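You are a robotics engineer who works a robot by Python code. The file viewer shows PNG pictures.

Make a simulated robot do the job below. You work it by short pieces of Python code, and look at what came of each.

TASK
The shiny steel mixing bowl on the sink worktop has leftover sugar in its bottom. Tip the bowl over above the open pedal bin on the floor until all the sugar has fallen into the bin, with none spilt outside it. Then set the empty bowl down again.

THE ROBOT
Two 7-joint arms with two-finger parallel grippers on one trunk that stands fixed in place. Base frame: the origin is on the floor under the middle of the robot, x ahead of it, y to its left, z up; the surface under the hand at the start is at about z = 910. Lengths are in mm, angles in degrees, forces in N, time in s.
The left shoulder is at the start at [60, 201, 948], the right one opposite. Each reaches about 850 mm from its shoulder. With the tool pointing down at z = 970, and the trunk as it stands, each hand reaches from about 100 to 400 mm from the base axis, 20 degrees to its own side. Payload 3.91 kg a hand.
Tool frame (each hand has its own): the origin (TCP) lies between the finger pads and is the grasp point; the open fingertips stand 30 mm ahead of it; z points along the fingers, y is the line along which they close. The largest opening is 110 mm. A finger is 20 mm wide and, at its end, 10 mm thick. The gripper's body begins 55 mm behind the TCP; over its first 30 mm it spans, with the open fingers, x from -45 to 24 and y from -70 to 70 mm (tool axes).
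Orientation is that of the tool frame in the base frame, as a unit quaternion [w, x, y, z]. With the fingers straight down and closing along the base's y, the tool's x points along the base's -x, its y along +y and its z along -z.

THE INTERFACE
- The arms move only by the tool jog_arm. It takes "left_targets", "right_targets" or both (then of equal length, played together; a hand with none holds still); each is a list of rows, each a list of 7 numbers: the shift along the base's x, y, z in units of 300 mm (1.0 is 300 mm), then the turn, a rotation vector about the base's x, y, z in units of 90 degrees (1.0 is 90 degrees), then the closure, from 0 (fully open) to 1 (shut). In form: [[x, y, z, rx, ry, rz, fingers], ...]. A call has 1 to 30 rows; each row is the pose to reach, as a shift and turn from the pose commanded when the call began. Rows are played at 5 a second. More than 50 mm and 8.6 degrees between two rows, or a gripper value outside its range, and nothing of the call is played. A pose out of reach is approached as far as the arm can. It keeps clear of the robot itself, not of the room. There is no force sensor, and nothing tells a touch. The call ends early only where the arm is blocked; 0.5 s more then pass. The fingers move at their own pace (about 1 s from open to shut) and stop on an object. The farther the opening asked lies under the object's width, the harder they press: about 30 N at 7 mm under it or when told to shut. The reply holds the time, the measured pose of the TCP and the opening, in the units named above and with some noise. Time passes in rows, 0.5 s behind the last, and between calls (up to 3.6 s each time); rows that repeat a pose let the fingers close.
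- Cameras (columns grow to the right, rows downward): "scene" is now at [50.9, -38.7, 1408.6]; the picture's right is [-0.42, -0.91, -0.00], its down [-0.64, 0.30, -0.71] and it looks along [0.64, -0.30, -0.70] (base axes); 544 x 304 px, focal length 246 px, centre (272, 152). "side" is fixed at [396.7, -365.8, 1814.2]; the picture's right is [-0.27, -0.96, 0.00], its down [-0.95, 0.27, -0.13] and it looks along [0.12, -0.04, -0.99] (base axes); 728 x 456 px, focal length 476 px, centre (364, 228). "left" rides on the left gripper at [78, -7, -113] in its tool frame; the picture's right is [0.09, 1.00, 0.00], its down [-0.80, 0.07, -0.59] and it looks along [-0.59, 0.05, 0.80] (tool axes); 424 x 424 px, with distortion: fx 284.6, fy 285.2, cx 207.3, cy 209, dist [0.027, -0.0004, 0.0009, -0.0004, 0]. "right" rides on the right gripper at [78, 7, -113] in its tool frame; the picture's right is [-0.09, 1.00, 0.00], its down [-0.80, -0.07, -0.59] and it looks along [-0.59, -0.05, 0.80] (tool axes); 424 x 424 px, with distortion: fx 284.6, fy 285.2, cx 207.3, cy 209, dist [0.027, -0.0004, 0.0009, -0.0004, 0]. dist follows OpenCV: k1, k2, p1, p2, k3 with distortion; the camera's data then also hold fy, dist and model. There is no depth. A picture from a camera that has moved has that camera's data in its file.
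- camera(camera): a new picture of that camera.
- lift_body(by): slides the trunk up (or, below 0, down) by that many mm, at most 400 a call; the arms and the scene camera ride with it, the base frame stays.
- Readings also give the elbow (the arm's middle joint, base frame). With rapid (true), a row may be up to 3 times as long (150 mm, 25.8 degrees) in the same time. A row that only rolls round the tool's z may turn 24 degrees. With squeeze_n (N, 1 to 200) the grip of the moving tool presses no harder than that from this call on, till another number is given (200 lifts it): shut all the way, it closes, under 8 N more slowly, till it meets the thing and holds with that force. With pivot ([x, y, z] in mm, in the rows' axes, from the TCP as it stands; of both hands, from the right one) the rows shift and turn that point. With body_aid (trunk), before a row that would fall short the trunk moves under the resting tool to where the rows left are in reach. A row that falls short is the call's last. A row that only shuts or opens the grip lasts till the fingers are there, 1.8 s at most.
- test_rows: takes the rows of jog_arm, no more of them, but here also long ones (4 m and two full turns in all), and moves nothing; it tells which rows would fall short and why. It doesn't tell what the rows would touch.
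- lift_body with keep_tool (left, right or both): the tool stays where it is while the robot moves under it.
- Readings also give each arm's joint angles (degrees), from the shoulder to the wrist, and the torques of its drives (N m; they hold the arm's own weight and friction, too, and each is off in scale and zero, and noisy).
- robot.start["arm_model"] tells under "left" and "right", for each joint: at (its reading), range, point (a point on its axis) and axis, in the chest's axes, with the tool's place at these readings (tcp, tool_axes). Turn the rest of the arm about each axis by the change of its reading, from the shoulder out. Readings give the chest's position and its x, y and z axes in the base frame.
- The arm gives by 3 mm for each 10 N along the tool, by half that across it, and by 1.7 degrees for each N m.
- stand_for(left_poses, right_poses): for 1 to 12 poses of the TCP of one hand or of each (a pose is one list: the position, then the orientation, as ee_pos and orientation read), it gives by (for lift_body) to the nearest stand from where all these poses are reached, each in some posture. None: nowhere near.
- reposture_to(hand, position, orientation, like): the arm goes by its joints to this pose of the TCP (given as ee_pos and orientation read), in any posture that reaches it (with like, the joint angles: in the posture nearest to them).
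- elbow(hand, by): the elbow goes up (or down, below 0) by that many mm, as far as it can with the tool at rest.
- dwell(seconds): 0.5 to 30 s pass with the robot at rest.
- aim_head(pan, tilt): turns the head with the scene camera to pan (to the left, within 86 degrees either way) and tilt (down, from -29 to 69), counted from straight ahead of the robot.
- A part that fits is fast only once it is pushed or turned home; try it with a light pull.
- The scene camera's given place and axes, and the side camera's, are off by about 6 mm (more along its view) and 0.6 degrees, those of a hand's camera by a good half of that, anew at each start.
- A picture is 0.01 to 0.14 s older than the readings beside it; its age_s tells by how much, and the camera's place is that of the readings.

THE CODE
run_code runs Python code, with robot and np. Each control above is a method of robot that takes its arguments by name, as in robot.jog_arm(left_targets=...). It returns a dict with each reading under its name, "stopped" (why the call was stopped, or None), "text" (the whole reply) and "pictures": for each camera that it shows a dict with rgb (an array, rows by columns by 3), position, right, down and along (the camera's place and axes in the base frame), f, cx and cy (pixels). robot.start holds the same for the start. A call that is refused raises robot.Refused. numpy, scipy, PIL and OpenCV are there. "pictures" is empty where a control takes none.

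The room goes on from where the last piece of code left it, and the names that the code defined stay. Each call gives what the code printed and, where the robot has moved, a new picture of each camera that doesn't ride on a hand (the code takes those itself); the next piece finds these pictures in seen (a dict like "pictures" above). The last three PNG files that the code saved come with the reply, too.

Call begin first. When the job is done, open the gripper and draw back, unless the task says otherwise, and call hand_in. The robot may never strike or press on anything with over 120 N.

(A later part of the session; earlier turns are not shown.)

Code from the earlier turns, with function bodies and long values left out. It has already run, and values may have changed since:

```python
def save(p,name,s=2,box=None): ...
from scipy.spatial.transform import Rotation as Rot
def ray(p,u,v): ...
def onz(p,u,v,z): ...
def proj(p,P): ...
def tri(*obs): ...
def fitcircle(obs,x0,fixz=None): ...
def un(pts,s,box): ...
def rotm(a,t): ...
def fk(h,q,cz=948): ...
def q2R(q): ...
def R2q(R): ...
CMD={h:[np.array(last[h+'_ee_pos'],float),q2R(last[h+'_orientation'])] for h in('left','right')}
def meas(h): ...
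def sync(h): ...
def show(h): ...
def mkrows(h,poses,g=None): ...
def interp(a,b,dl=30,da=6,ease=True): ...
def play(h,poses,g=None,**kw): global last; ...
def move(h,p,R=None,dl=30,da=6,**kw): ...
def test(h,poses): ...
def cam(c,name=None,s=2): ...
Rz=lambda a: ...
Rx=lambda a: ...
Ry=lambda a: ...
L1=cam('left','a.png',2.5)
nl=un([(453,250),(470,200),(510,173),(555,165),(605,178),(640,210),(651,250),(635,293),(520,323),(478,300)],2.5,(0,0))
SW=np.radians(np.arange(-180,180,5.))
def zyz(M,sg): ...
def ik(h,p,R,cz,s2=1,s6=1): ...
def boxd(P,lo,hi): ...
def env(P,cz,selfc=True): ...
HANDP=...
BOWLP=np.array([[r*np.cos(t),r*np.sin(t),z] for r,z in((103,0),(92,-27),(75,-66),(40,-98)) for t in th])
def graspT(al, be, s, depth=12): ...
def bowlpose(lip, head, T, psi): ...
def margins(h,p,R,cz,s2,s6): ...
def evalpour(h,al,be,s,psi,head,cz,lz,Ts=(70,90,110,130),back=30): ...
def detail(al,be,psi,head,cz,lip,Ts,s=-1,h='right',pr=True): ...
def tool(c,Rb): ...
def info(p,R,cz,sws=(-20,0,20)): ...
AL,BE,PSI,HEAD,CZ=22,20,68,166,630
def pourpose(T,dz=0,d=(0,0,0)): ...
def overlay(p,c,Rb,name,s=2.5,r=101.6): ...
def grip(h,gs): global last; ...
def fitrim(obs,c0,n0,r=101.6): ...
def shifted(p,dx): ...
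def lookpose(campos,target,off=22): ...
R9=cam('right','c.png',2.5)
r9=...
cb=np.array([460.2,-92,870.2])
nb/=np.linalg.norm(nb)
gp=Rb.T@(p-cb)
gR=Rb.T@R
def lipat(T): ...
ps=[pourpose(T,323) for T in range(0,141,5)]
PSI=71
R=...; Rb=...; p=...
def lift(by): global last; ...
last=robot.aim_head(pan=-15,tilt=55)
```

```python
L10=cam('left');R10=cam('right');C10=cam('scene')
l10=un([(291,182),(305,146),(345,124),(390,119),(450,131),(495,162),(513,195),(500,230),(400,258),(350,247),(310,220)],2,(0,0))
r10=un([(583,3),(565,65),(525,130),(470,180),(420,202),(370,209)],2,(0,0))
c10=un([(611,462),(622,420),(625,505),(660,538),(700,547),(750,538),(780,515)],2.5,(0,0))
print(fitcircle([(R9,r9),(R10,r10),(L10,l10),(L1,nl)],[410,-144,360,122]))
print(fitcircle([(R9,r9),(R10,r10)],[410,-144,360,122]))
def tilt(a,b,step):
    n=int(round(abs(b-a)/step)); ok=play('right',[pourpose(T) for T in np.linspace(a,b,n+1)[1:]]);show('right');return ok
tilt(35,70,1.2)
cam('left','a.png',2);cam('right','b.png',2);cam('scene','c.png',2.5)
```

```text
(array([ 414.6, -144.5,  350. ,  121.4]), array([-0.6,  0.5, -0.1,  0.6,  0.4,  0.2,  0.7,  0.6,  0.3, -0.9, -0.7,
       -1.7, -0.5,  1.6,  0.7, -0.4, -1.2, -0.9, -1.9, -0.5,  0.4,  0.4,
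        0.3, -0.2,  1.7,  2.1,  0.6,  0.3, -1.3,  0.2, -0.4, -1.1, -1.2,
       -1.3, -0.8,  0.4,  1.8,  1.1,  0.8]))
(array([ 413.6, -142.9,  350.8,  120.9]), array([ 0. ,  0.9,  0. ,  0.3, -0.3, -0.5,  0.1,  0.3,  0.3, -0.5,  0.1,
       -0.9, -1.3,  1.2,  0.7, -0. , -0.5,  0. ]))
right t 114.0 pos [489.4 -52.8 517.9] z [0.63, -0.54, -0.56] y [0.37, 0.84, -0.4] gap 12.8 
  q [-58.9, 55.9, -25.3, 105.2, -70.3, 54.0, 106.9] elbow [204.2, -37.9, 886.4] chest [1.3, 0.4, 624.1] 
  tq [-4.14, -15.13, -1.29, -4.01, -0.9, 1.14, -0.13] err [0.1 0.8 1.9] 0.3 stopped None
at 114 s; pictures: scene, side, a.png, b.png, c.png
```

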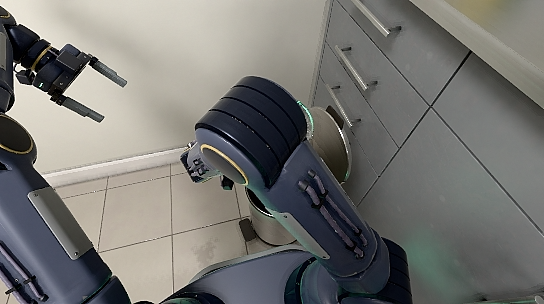

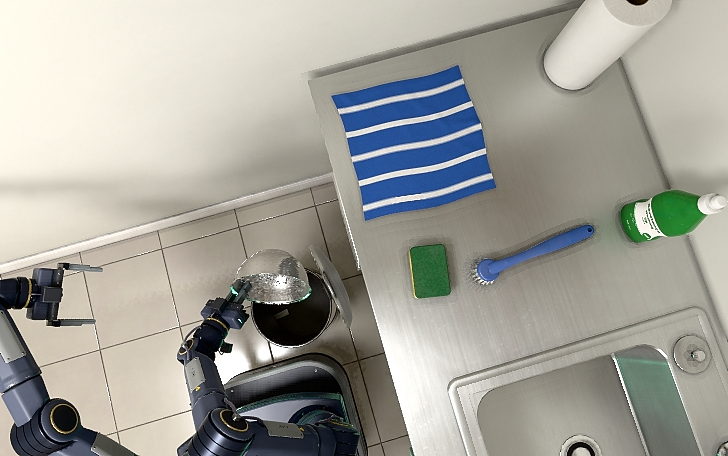

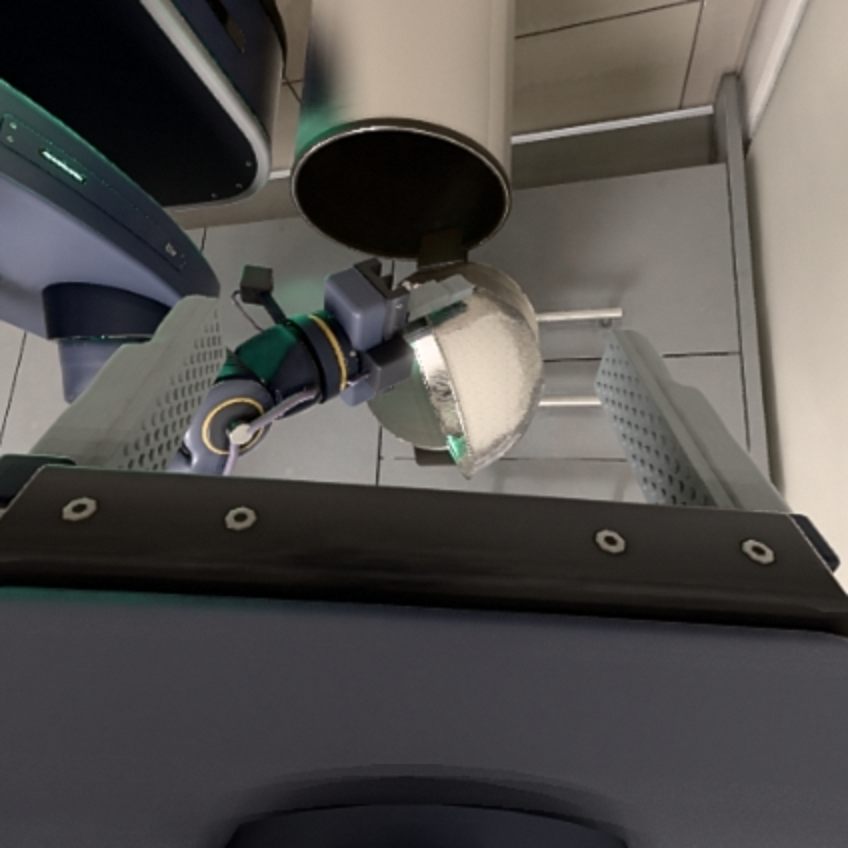

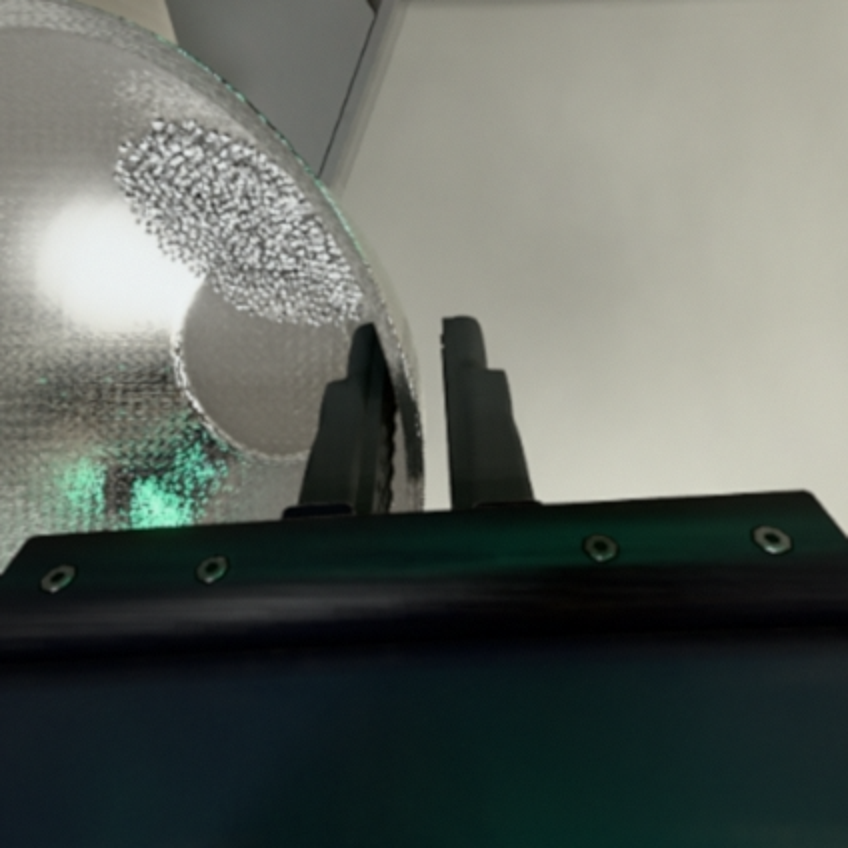

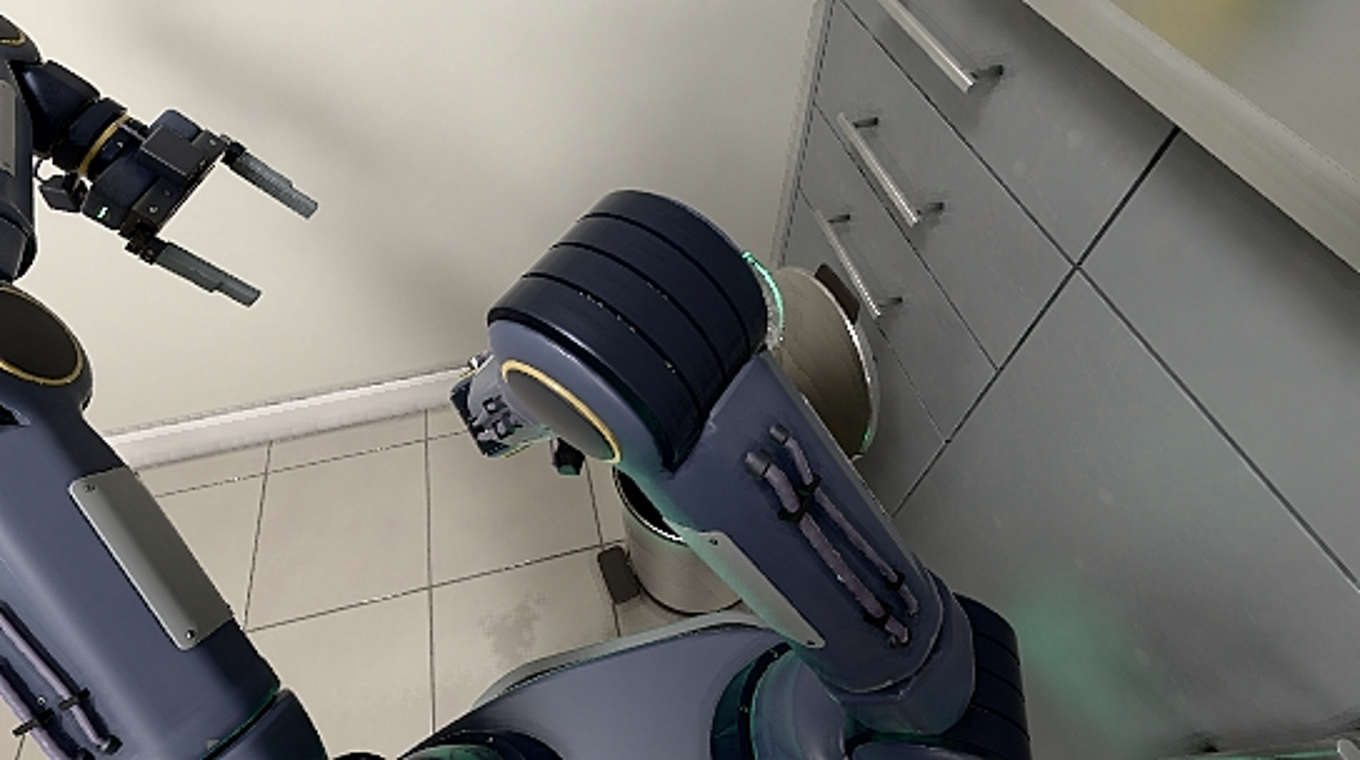

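```python
BIN=np.array([414,-143.5,351.])
lift(-17)
_lip0=lipat
def lipat(T): return _lip0(T)+np.array([0,-2,-18])
play('right',[pourpose(70)]*2)
tilt(70,95,0.85)
cam('left','a.png',2);R11=cam('right','b.png',2);save(cam('side'),'c.png',6,(200,225,380,375))
```

```text
right t 115.2 pos [490.5 -53.4 501. ] z [0.63, -0.54, -0.56] y [0.37, 0.84, -0.4] gap 12.8 
  q [-58.5, 55.6, -24.8, 105.2, -70.7, 54.4, 106.9] elbow [202.7, -43.8, 869.9] chest [1.3, 0.3, 607.3] 
  tq [-4.49, -15.02, -0.72, -4.6, -0.66, 1.13, -0.11] err [1.2 0.2 1.8] 0.3 stopped None
left t 115.2 pos [568.2 256.6 675.1] z [-0.22, -0.61, -0.76] y [0.94, -0.34, -0.0] gap 110.0 
  q [5.8, 48.2, -11.4, 33.5, 25.0, 114.5, -114.7] elbow [312.9, 302.1, 811.8] chest [1.3, 0.3, 607.3] 
  tq [-5.63, -16.37, 1.57, -5.43, 0.41, 0.16, 0.06] err [-3.5  3.7  1.5] 0.2 stopped None
right t 121.9 pos [465.4 -52.  506.6] z [0.79, -0.59, -0.19] y [0.52, 0.8, -0.3] gap 12.8 
  q [-70.7, 68.8, -31.7, 111.4, -81.6, 62.5, 139.4] elbow [163.4, 37.1, 825.0] chest [1.2, 0.4, 607.3] 
  tq [-3.25, -14.91, -2.44, -2.34, -0.48, 1.55, -0.28] err [-0.8  0.4  1.7] 0.3 stopped None
at 122 s; pictures: scene, side, a.png, b.png, c.png
```

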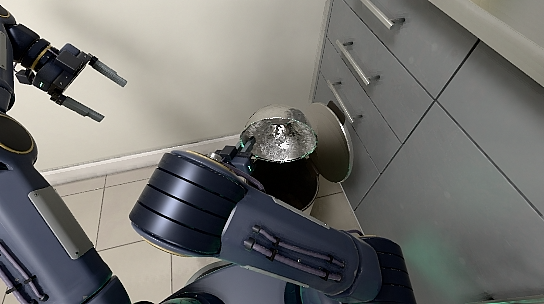

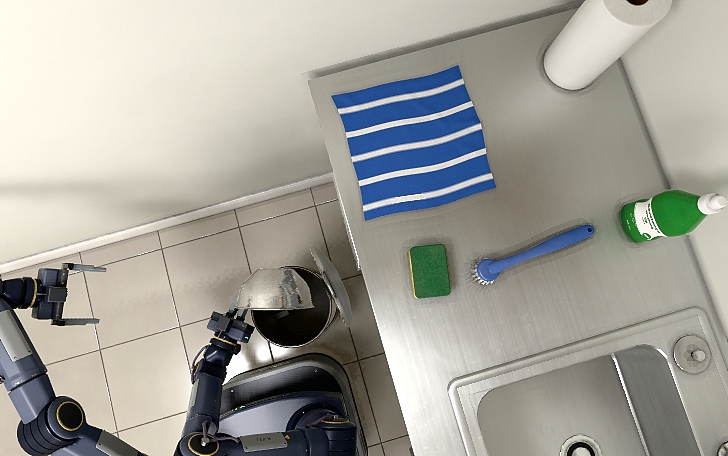

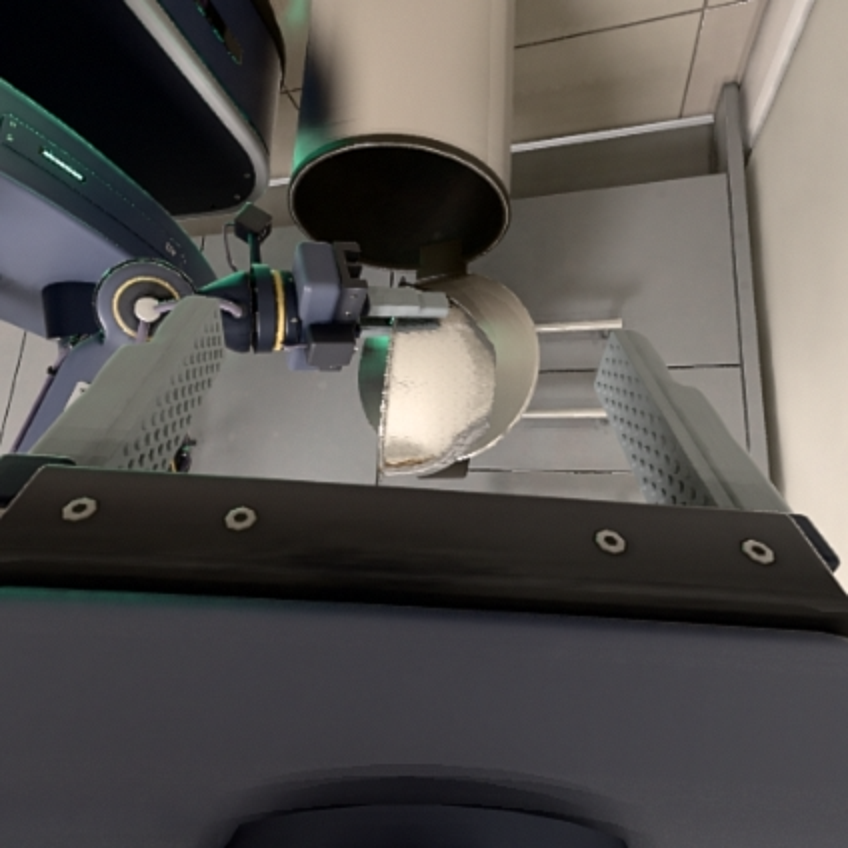

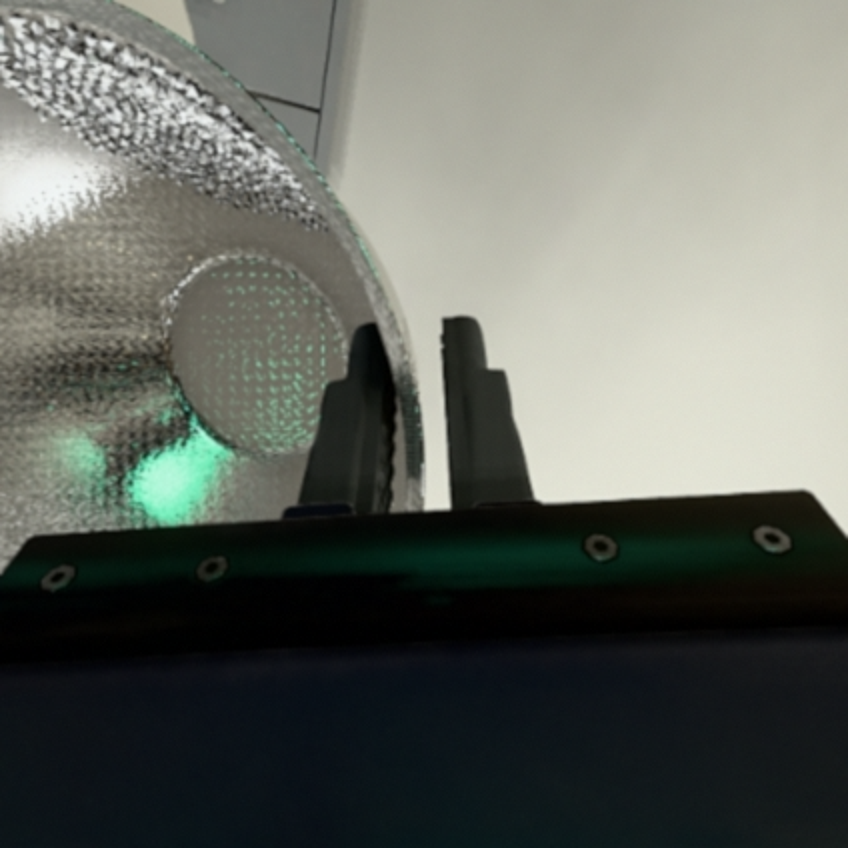

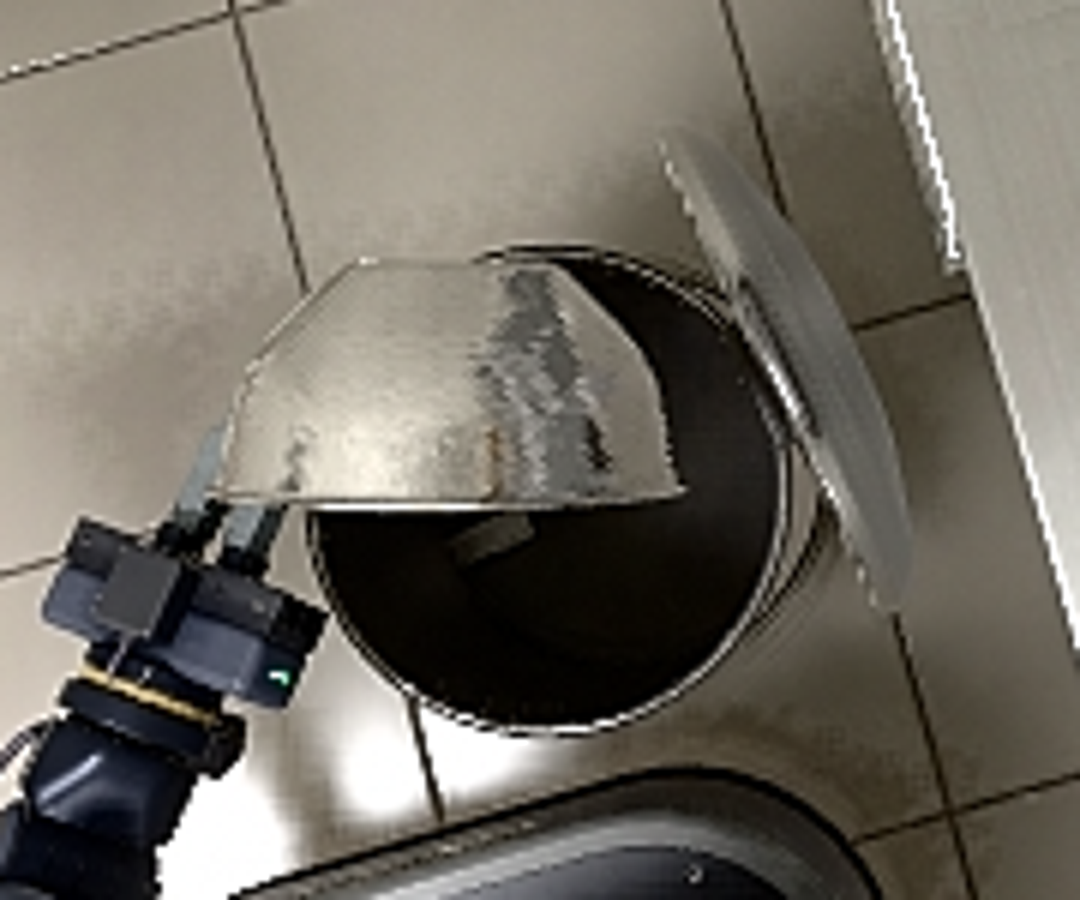

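```python
tilt(95,112,0.6)
cam('left','a.png',2);R12=cam('right','b.png',2);save(cam('scene'),'c.png',7,(210,85,370,245))
```

```text
right t 128.0 pos [447.7 -48.3 514. ] z [0.8, -0.59, 0.08] y [0.59, 0.78, -0.2] gap 12.8 
  q [-75.8, 79.6, -33.7, 110.9, -80.5, 72.4, 153.8] elbow [143.3, 77.9, 774.2] chest [1.2, 0.5, 607.3] 
  tq [-2.96, -15.78, -3.49, -0.92, -0.36, 1.53, -0.16] err [-0.8 -0.3  1.9] 0.3 stopped None
at 129 s; pictures: scene, side, a.png, b.png, c.png
```

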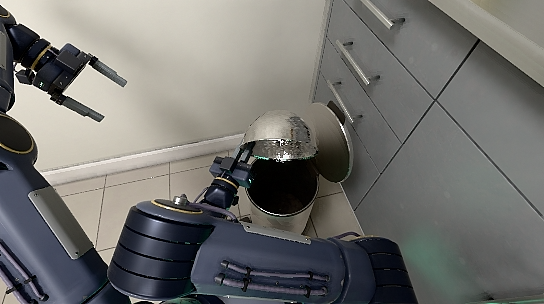

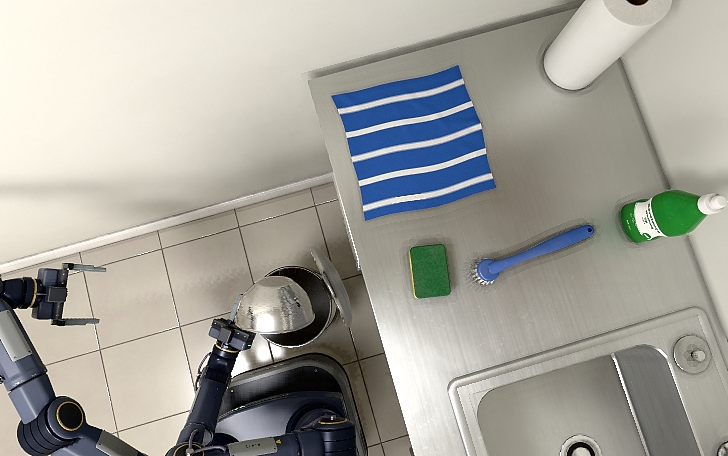

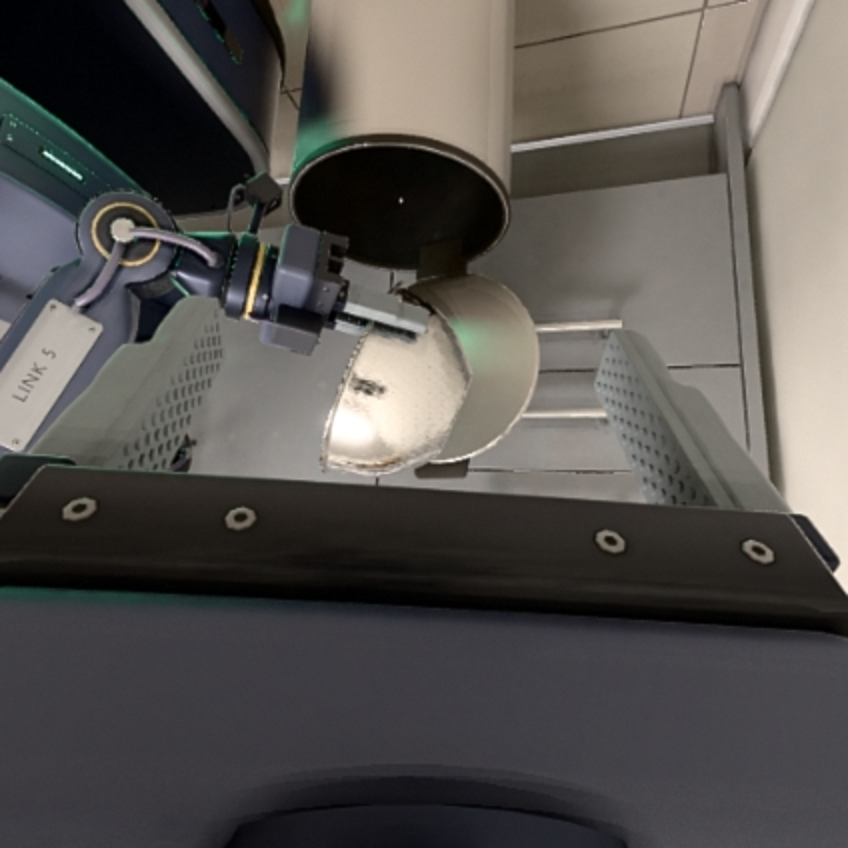

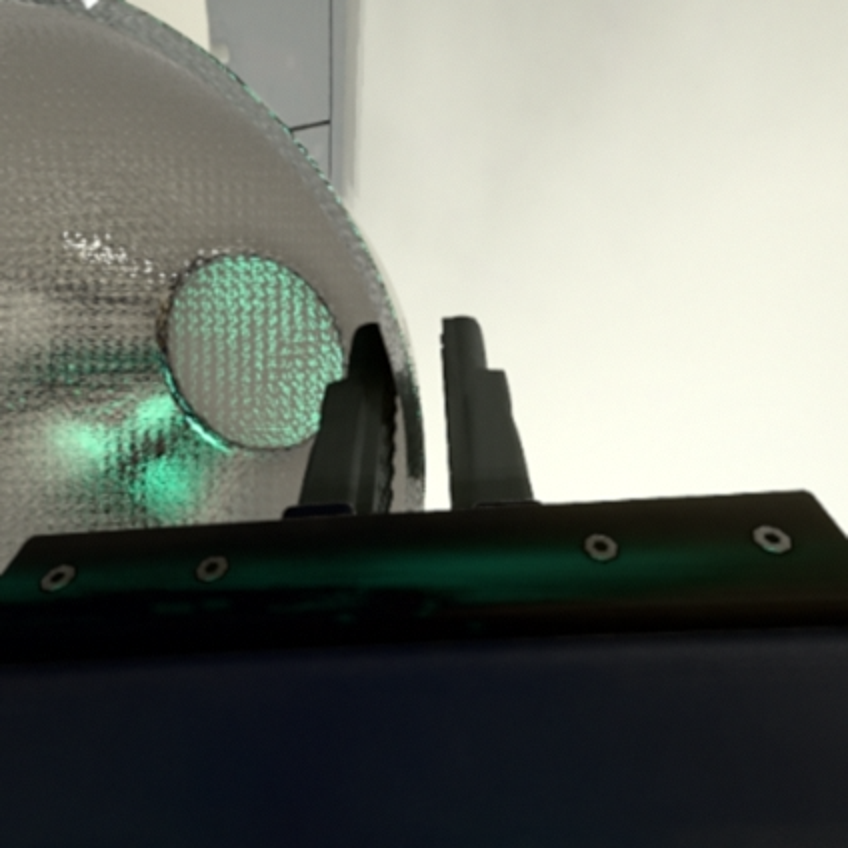

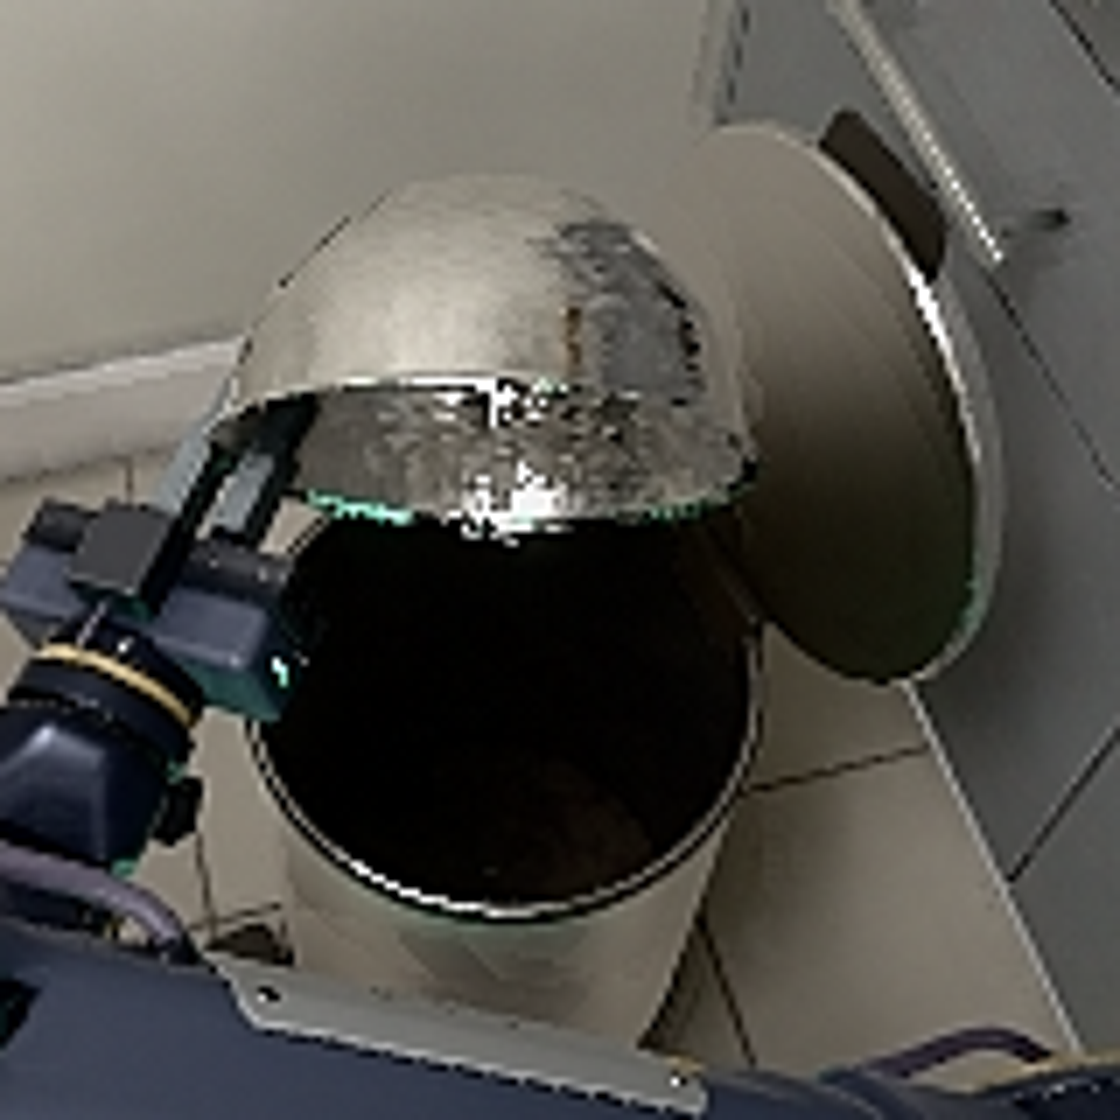

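```python
print(test('right',[pourpose(T) for T in range(114,135,2)]))
tilt(112,130,0.7)
last=robot.dwell(seconds=2)
cam('left','a.png',2);R13=cam('right','b.png',2);save(cam('scene'),'c.png',7,(210,85,370,245))
```

```text
every row is in reach
right t 134.4 pos [431.4 -42.6 525.7] z [0.74, -0.56, 0.37] y [0.63, 0.78, -0.07] gap 12.8 
  q [-79.0, 90.2, -36.3, 107.8, -76.2, 83.4, 163.8] elbow [124.3, 111.7, 718.2] chest [1.2, 0.6, 607.3] 
  tq [-2.48, -16.28, -4.5, -0.43, -0.18, 1.42, -0.22] err [0.7 0.9 0.8] 0.5 stopped None
at 137 s; pictures: scene, side, a.png, b.png, c.png
```

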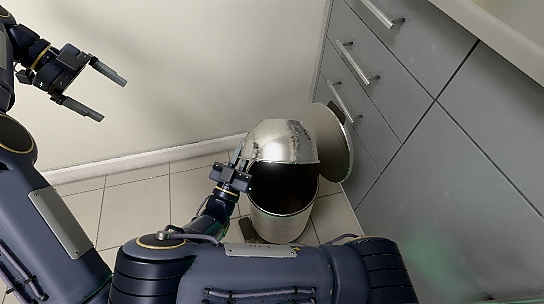

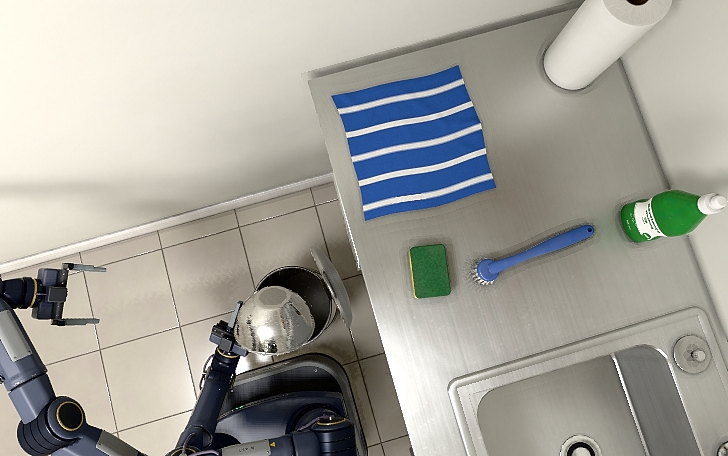

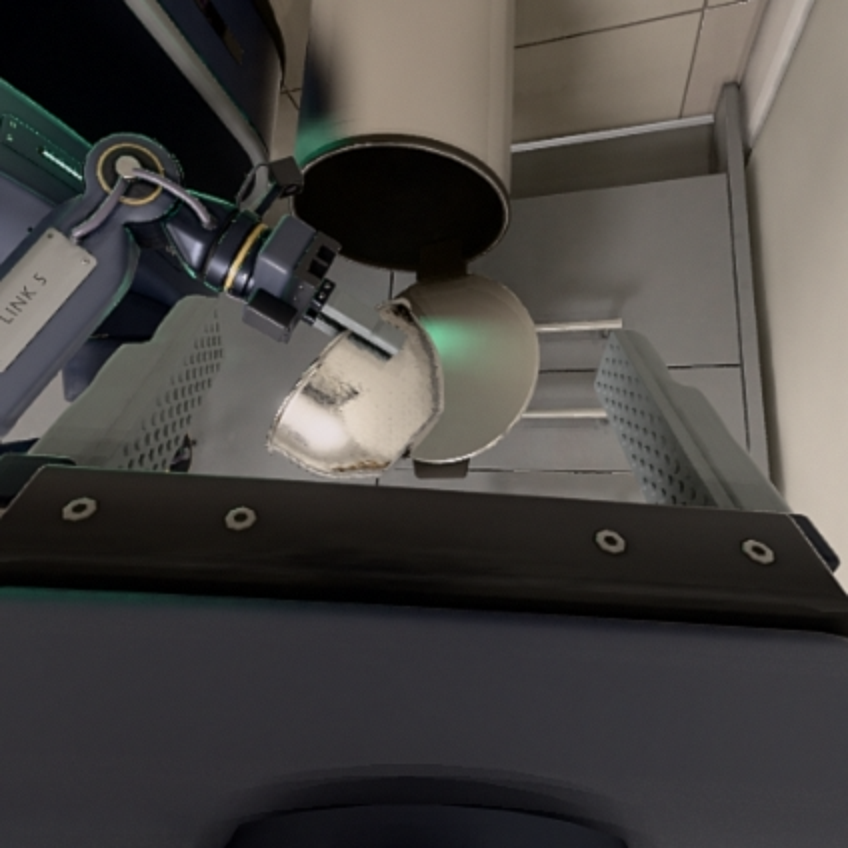

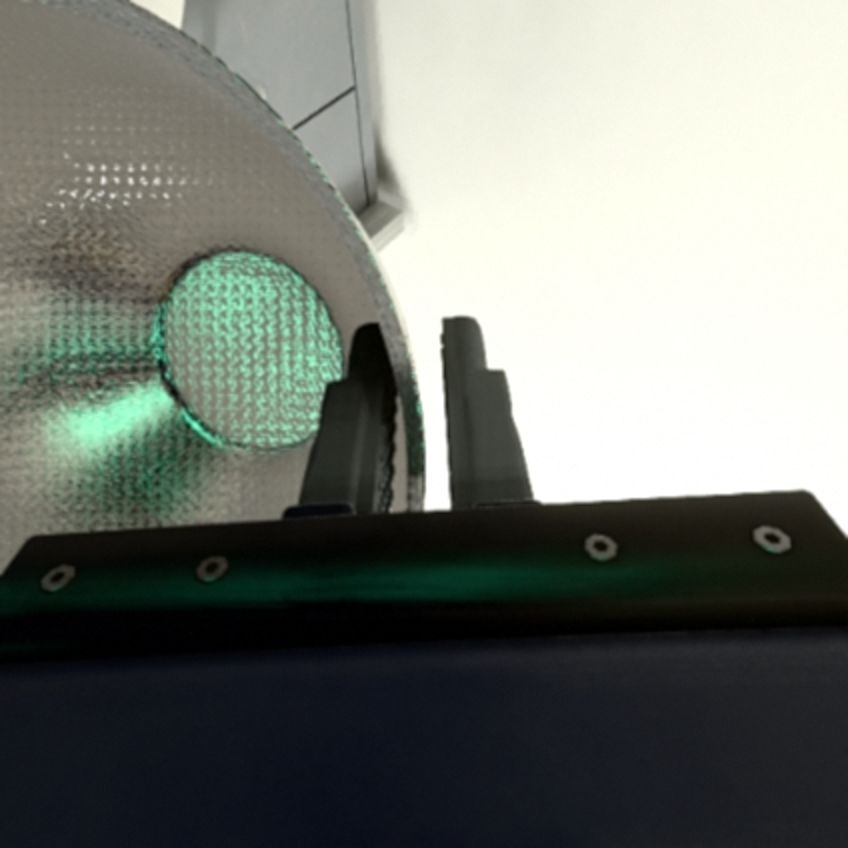

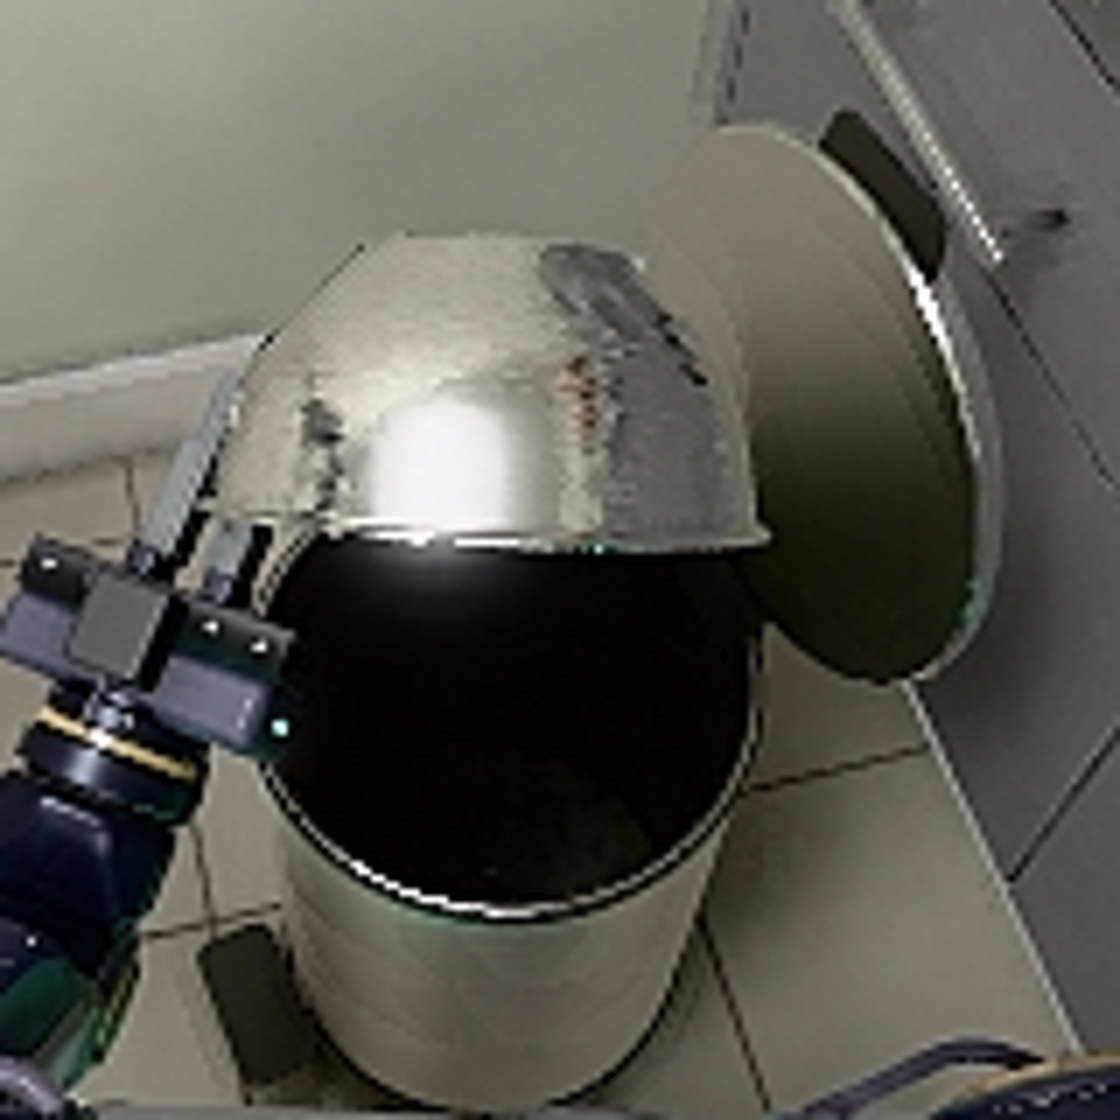

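```python
tilt(130,95,1.75)
save(cam('scene'),'c.png',9,(225,90,345,200))
tilt(95,45,2)
R14=cam('right');save(R14,'a.png',4,(0,0,260,270))
tilt(45,0,2)
R15=cam('right');save(R15,'b.png',4,(0,0,260,270))
```

```text
right t 140.9 pos [465.6 -53.3 506.3] z [0.79, -0.58, -0.19] y [0.52, 0.8, -0.3] gap 12.8 
  q [-70.8, 68.8, -32.0, 111.7, -81.9, 62.1, 139.8] elbow [165.7, 34.2, 826.4] chest [1.2, 0.4, 607.3] 
  tq [-2.89, -15.23, -2.45, -2.11, -0.56, 1.3, -0.21] err [-0.6 -0.9  1.4] 0.3 stopped None
right t 146.2 pos [492.5 -40.9 498.8] z [0.34, -0.47, -0.82] y [0.19, 0.88, -0.43] gap 12.7 
  q [-44.6, 50.7, -12.7, 93.3, -50.0, 60.5, 72.8] elbow [244.6, -104.9, 871.7] chest [1.4, 0.3, 607.3] 
  tq [-4.3, -15.41, 1.17, -5.46, -0.62, 0.63, -0.14] err [-1.2  0.3  1.4] 0.4 stopped None
right t 151.0 pos [439.    4.5 514. ] z [-0.35, -0.3, -0.88] y [-0.1, 0.95, -0.29] gap 12.4 
  q [-30.3, 57.2, 3.1, 70.5, -20.2, 92.7, 40.7] elbow [304.5, -129.2, 827.1] chest [1.6, 0.3, 607.3] 
  tq [-6.42, -19.09, 3.07, -5.01, 0.01, 0.67, -0.01] err [-0.8  0.2  1.1] 0.4 stopped None
at 151 s; pictures: scene, side, c.png, a.png, b.png
```

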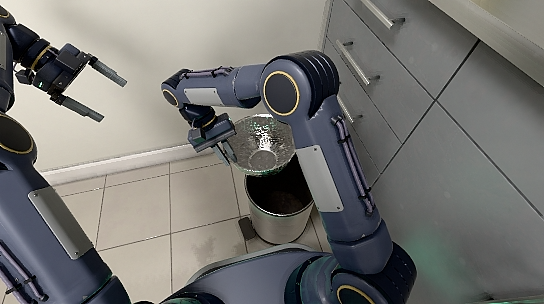

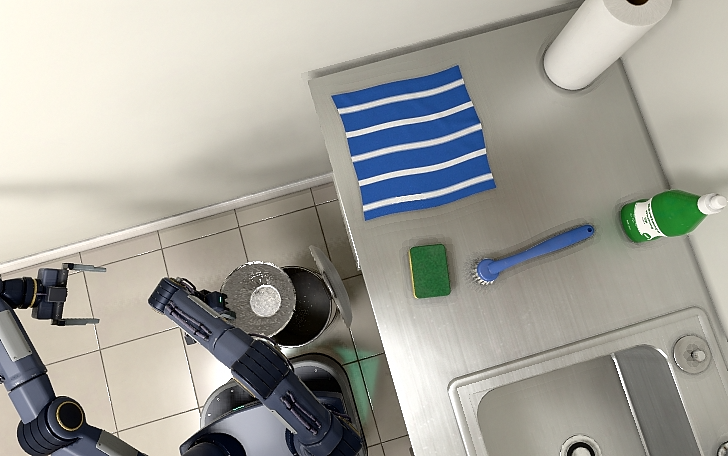

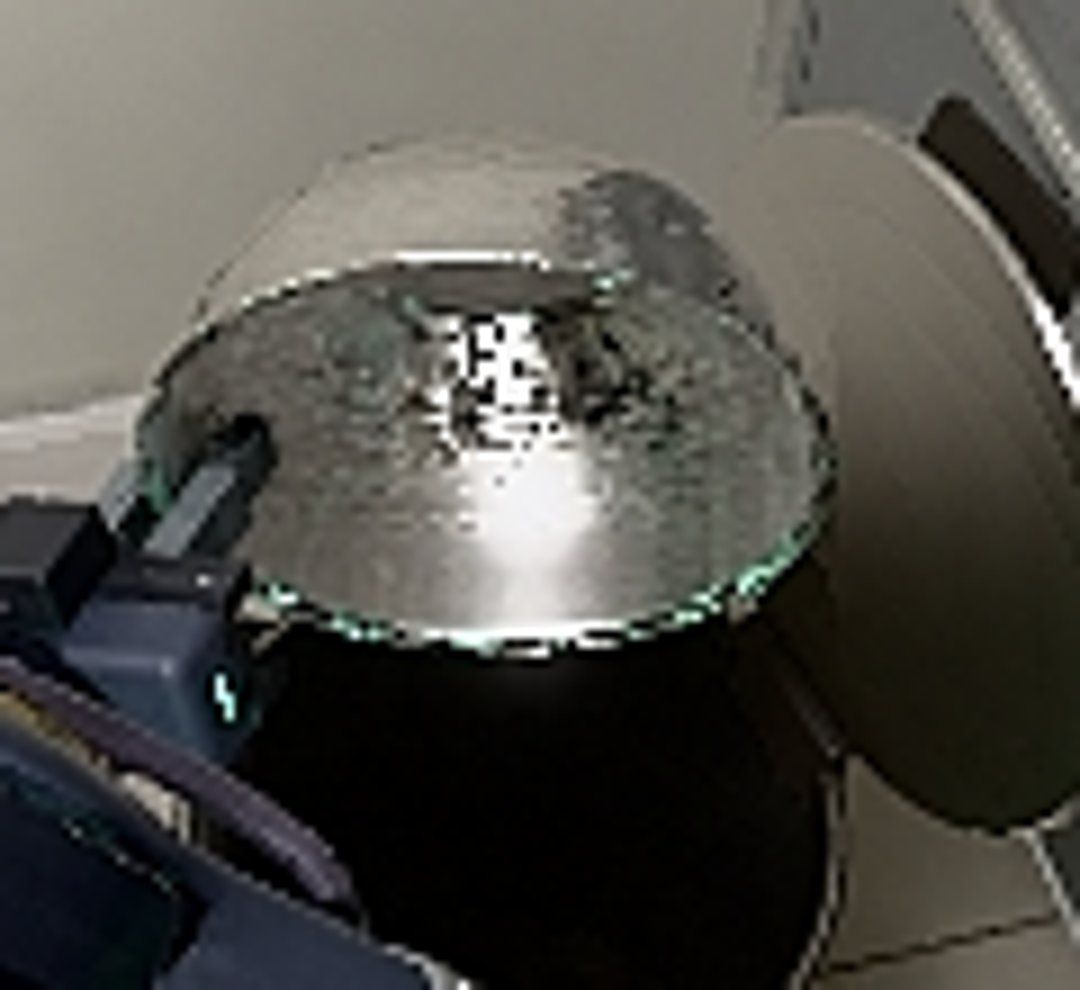

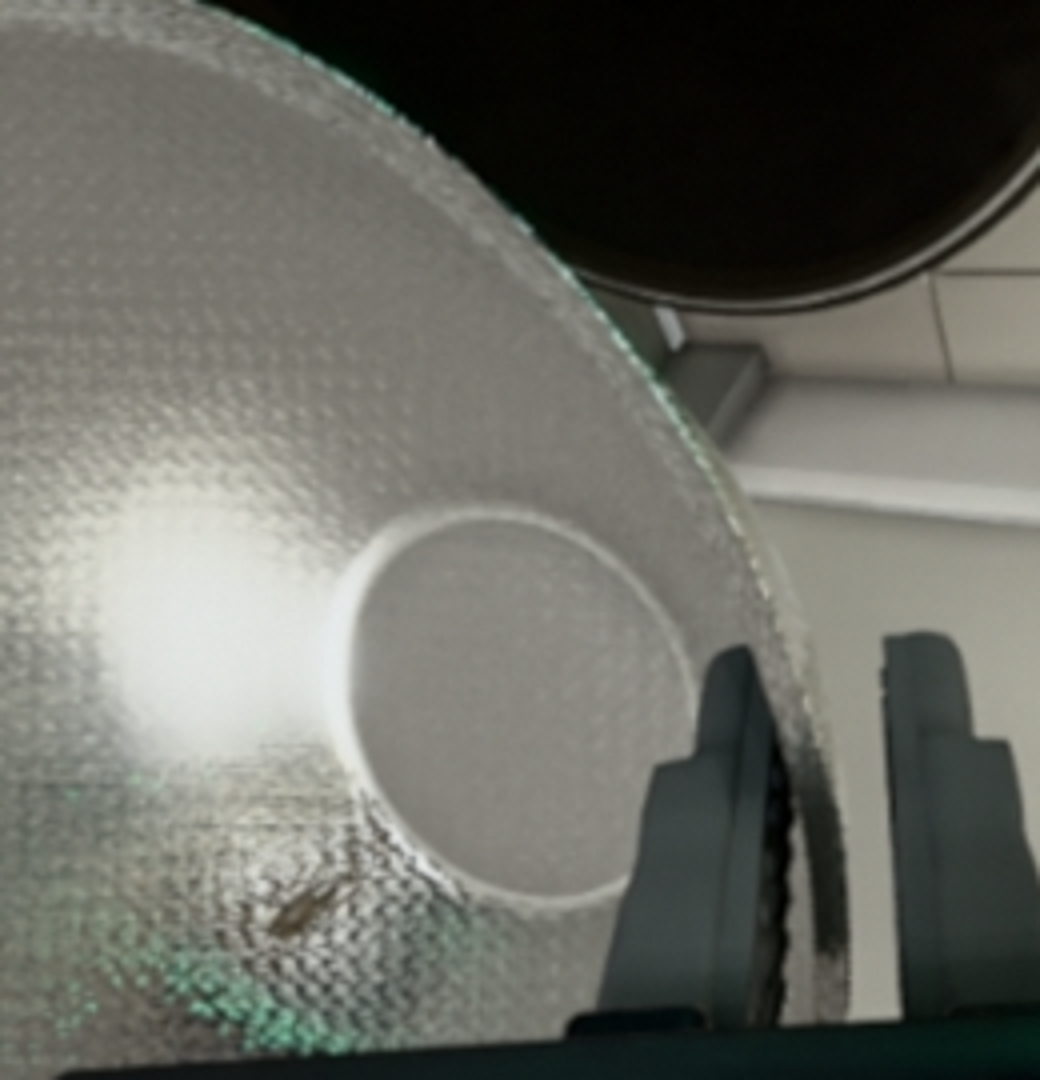

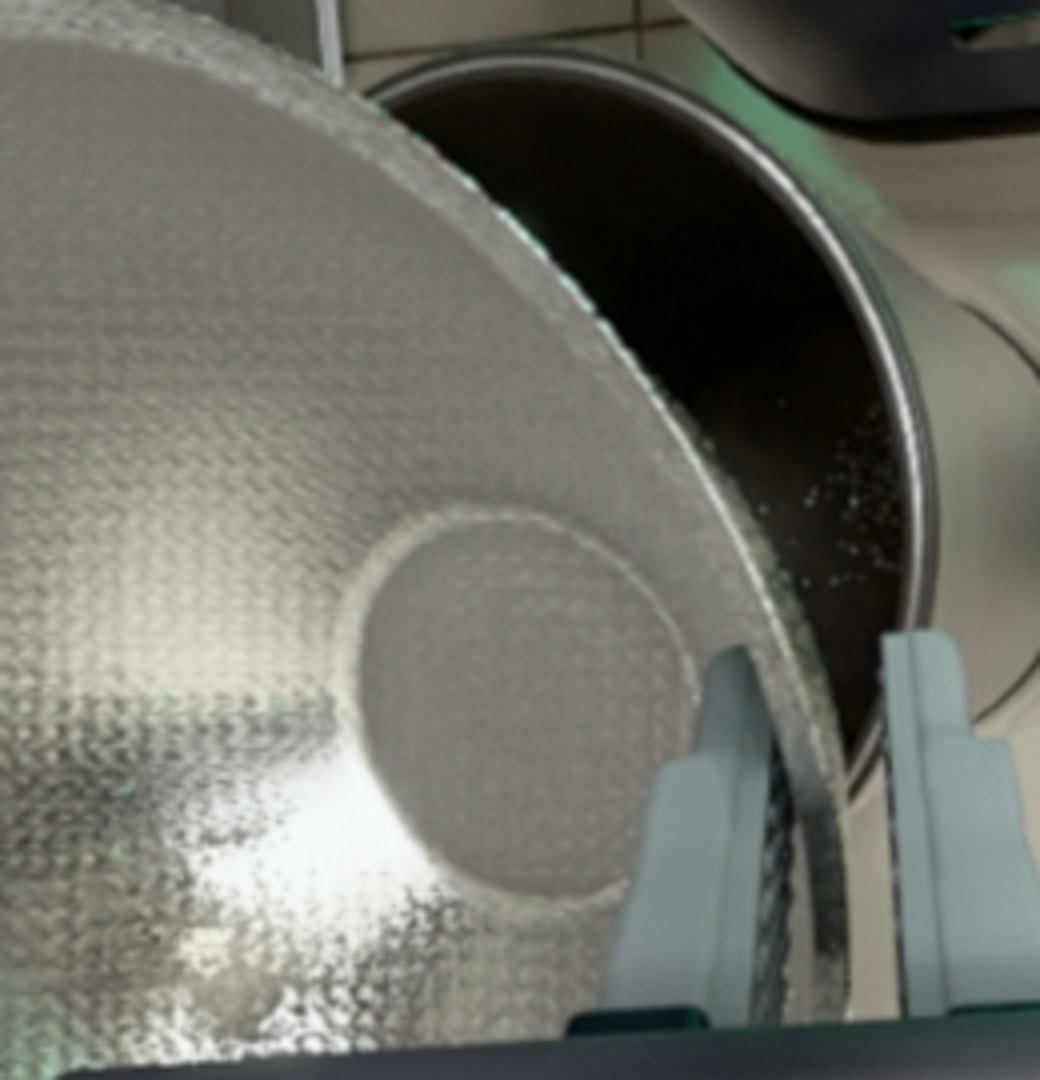

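```python
lift(170)
R16=cam('right');save(R16,'a.png',4,(100,0,380,240))
lift(171)
L17=cam('left','b.png',2.5);R17=cam('right','c.png',2.5);S17=cam('side')
```

```text
right t 153.6 pos [440.3   5.7 684.1] z [-0.35, -0.3, -0.89] y [-0.1, 0.95, -0.29] gap 12.4 
  q [-29.7, 57.2, 4.3, 70.7, -20.9, 92.6, 41.4] elbow [308.7, -130.2, 995.1] chest [2.3, 1.4, 778.2] 
  tq [-5.86, -18.75, 2.8, -5.1, 0.04, 0.89, -0.1] err [0.5 1.4 0.3] 0.1 stopped None
left t 153.6 pos [569.8 256.8 843.1] z [-0.22, -0.61, -0.76] y [0.94, -0.34, -0.0] gap 110.0 
  q [5.8, 48.2, -11.7, 33.7, 25.1, 114.5, -114.9] elbow [311.9, 301.0, 983.1] chest [2.3, 1.4, 778.2] 
  tq [-6.06, -16.52, 1.71, -5.82, 0.49, 0.27, 0.12] err [-1.9  3.9 -1.4] 0.2 stopped None
right t 156.3 pos [440.    4.7 856.2] z [-0.35, -0.3, -0.89] y [-0.1, 0.95, -0.29] gap 12.4 
  q [-29.8, 57.1, 4.2, 70.7, -20.8, 92.7, 41.4] elbow [307.9, -131.6, 1169.5] chest [2.4, 0.7, 947.2] 
  tq [-5.67, -18.76, 2.73, -5.04, 0.03, 0.84, 0.0] err [0.2 0.4 3.4] 0.1 stopped None
left t 156.3 pos [ 569.1  256.4 1014.7] z [-0.22, -0.61, -0.76] y [0.94, -0.34, -0.0] gap 110.0 
  q [5.9, 47.9, -11.3, 34.0, 24.8, 114.4, -114.8] elbow [308.0, 301.0, 1152.2] chest [2.4, 0.7, 947.2] 
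  tq [-6.51, -17.08, 1.48, -5.72, 0.52, 0.31, 0.09] err [-2.6  3.5  1.2] 0.3 stopped None
at 156 s; pictures: scene, side, a.png, b.png, c.png
```

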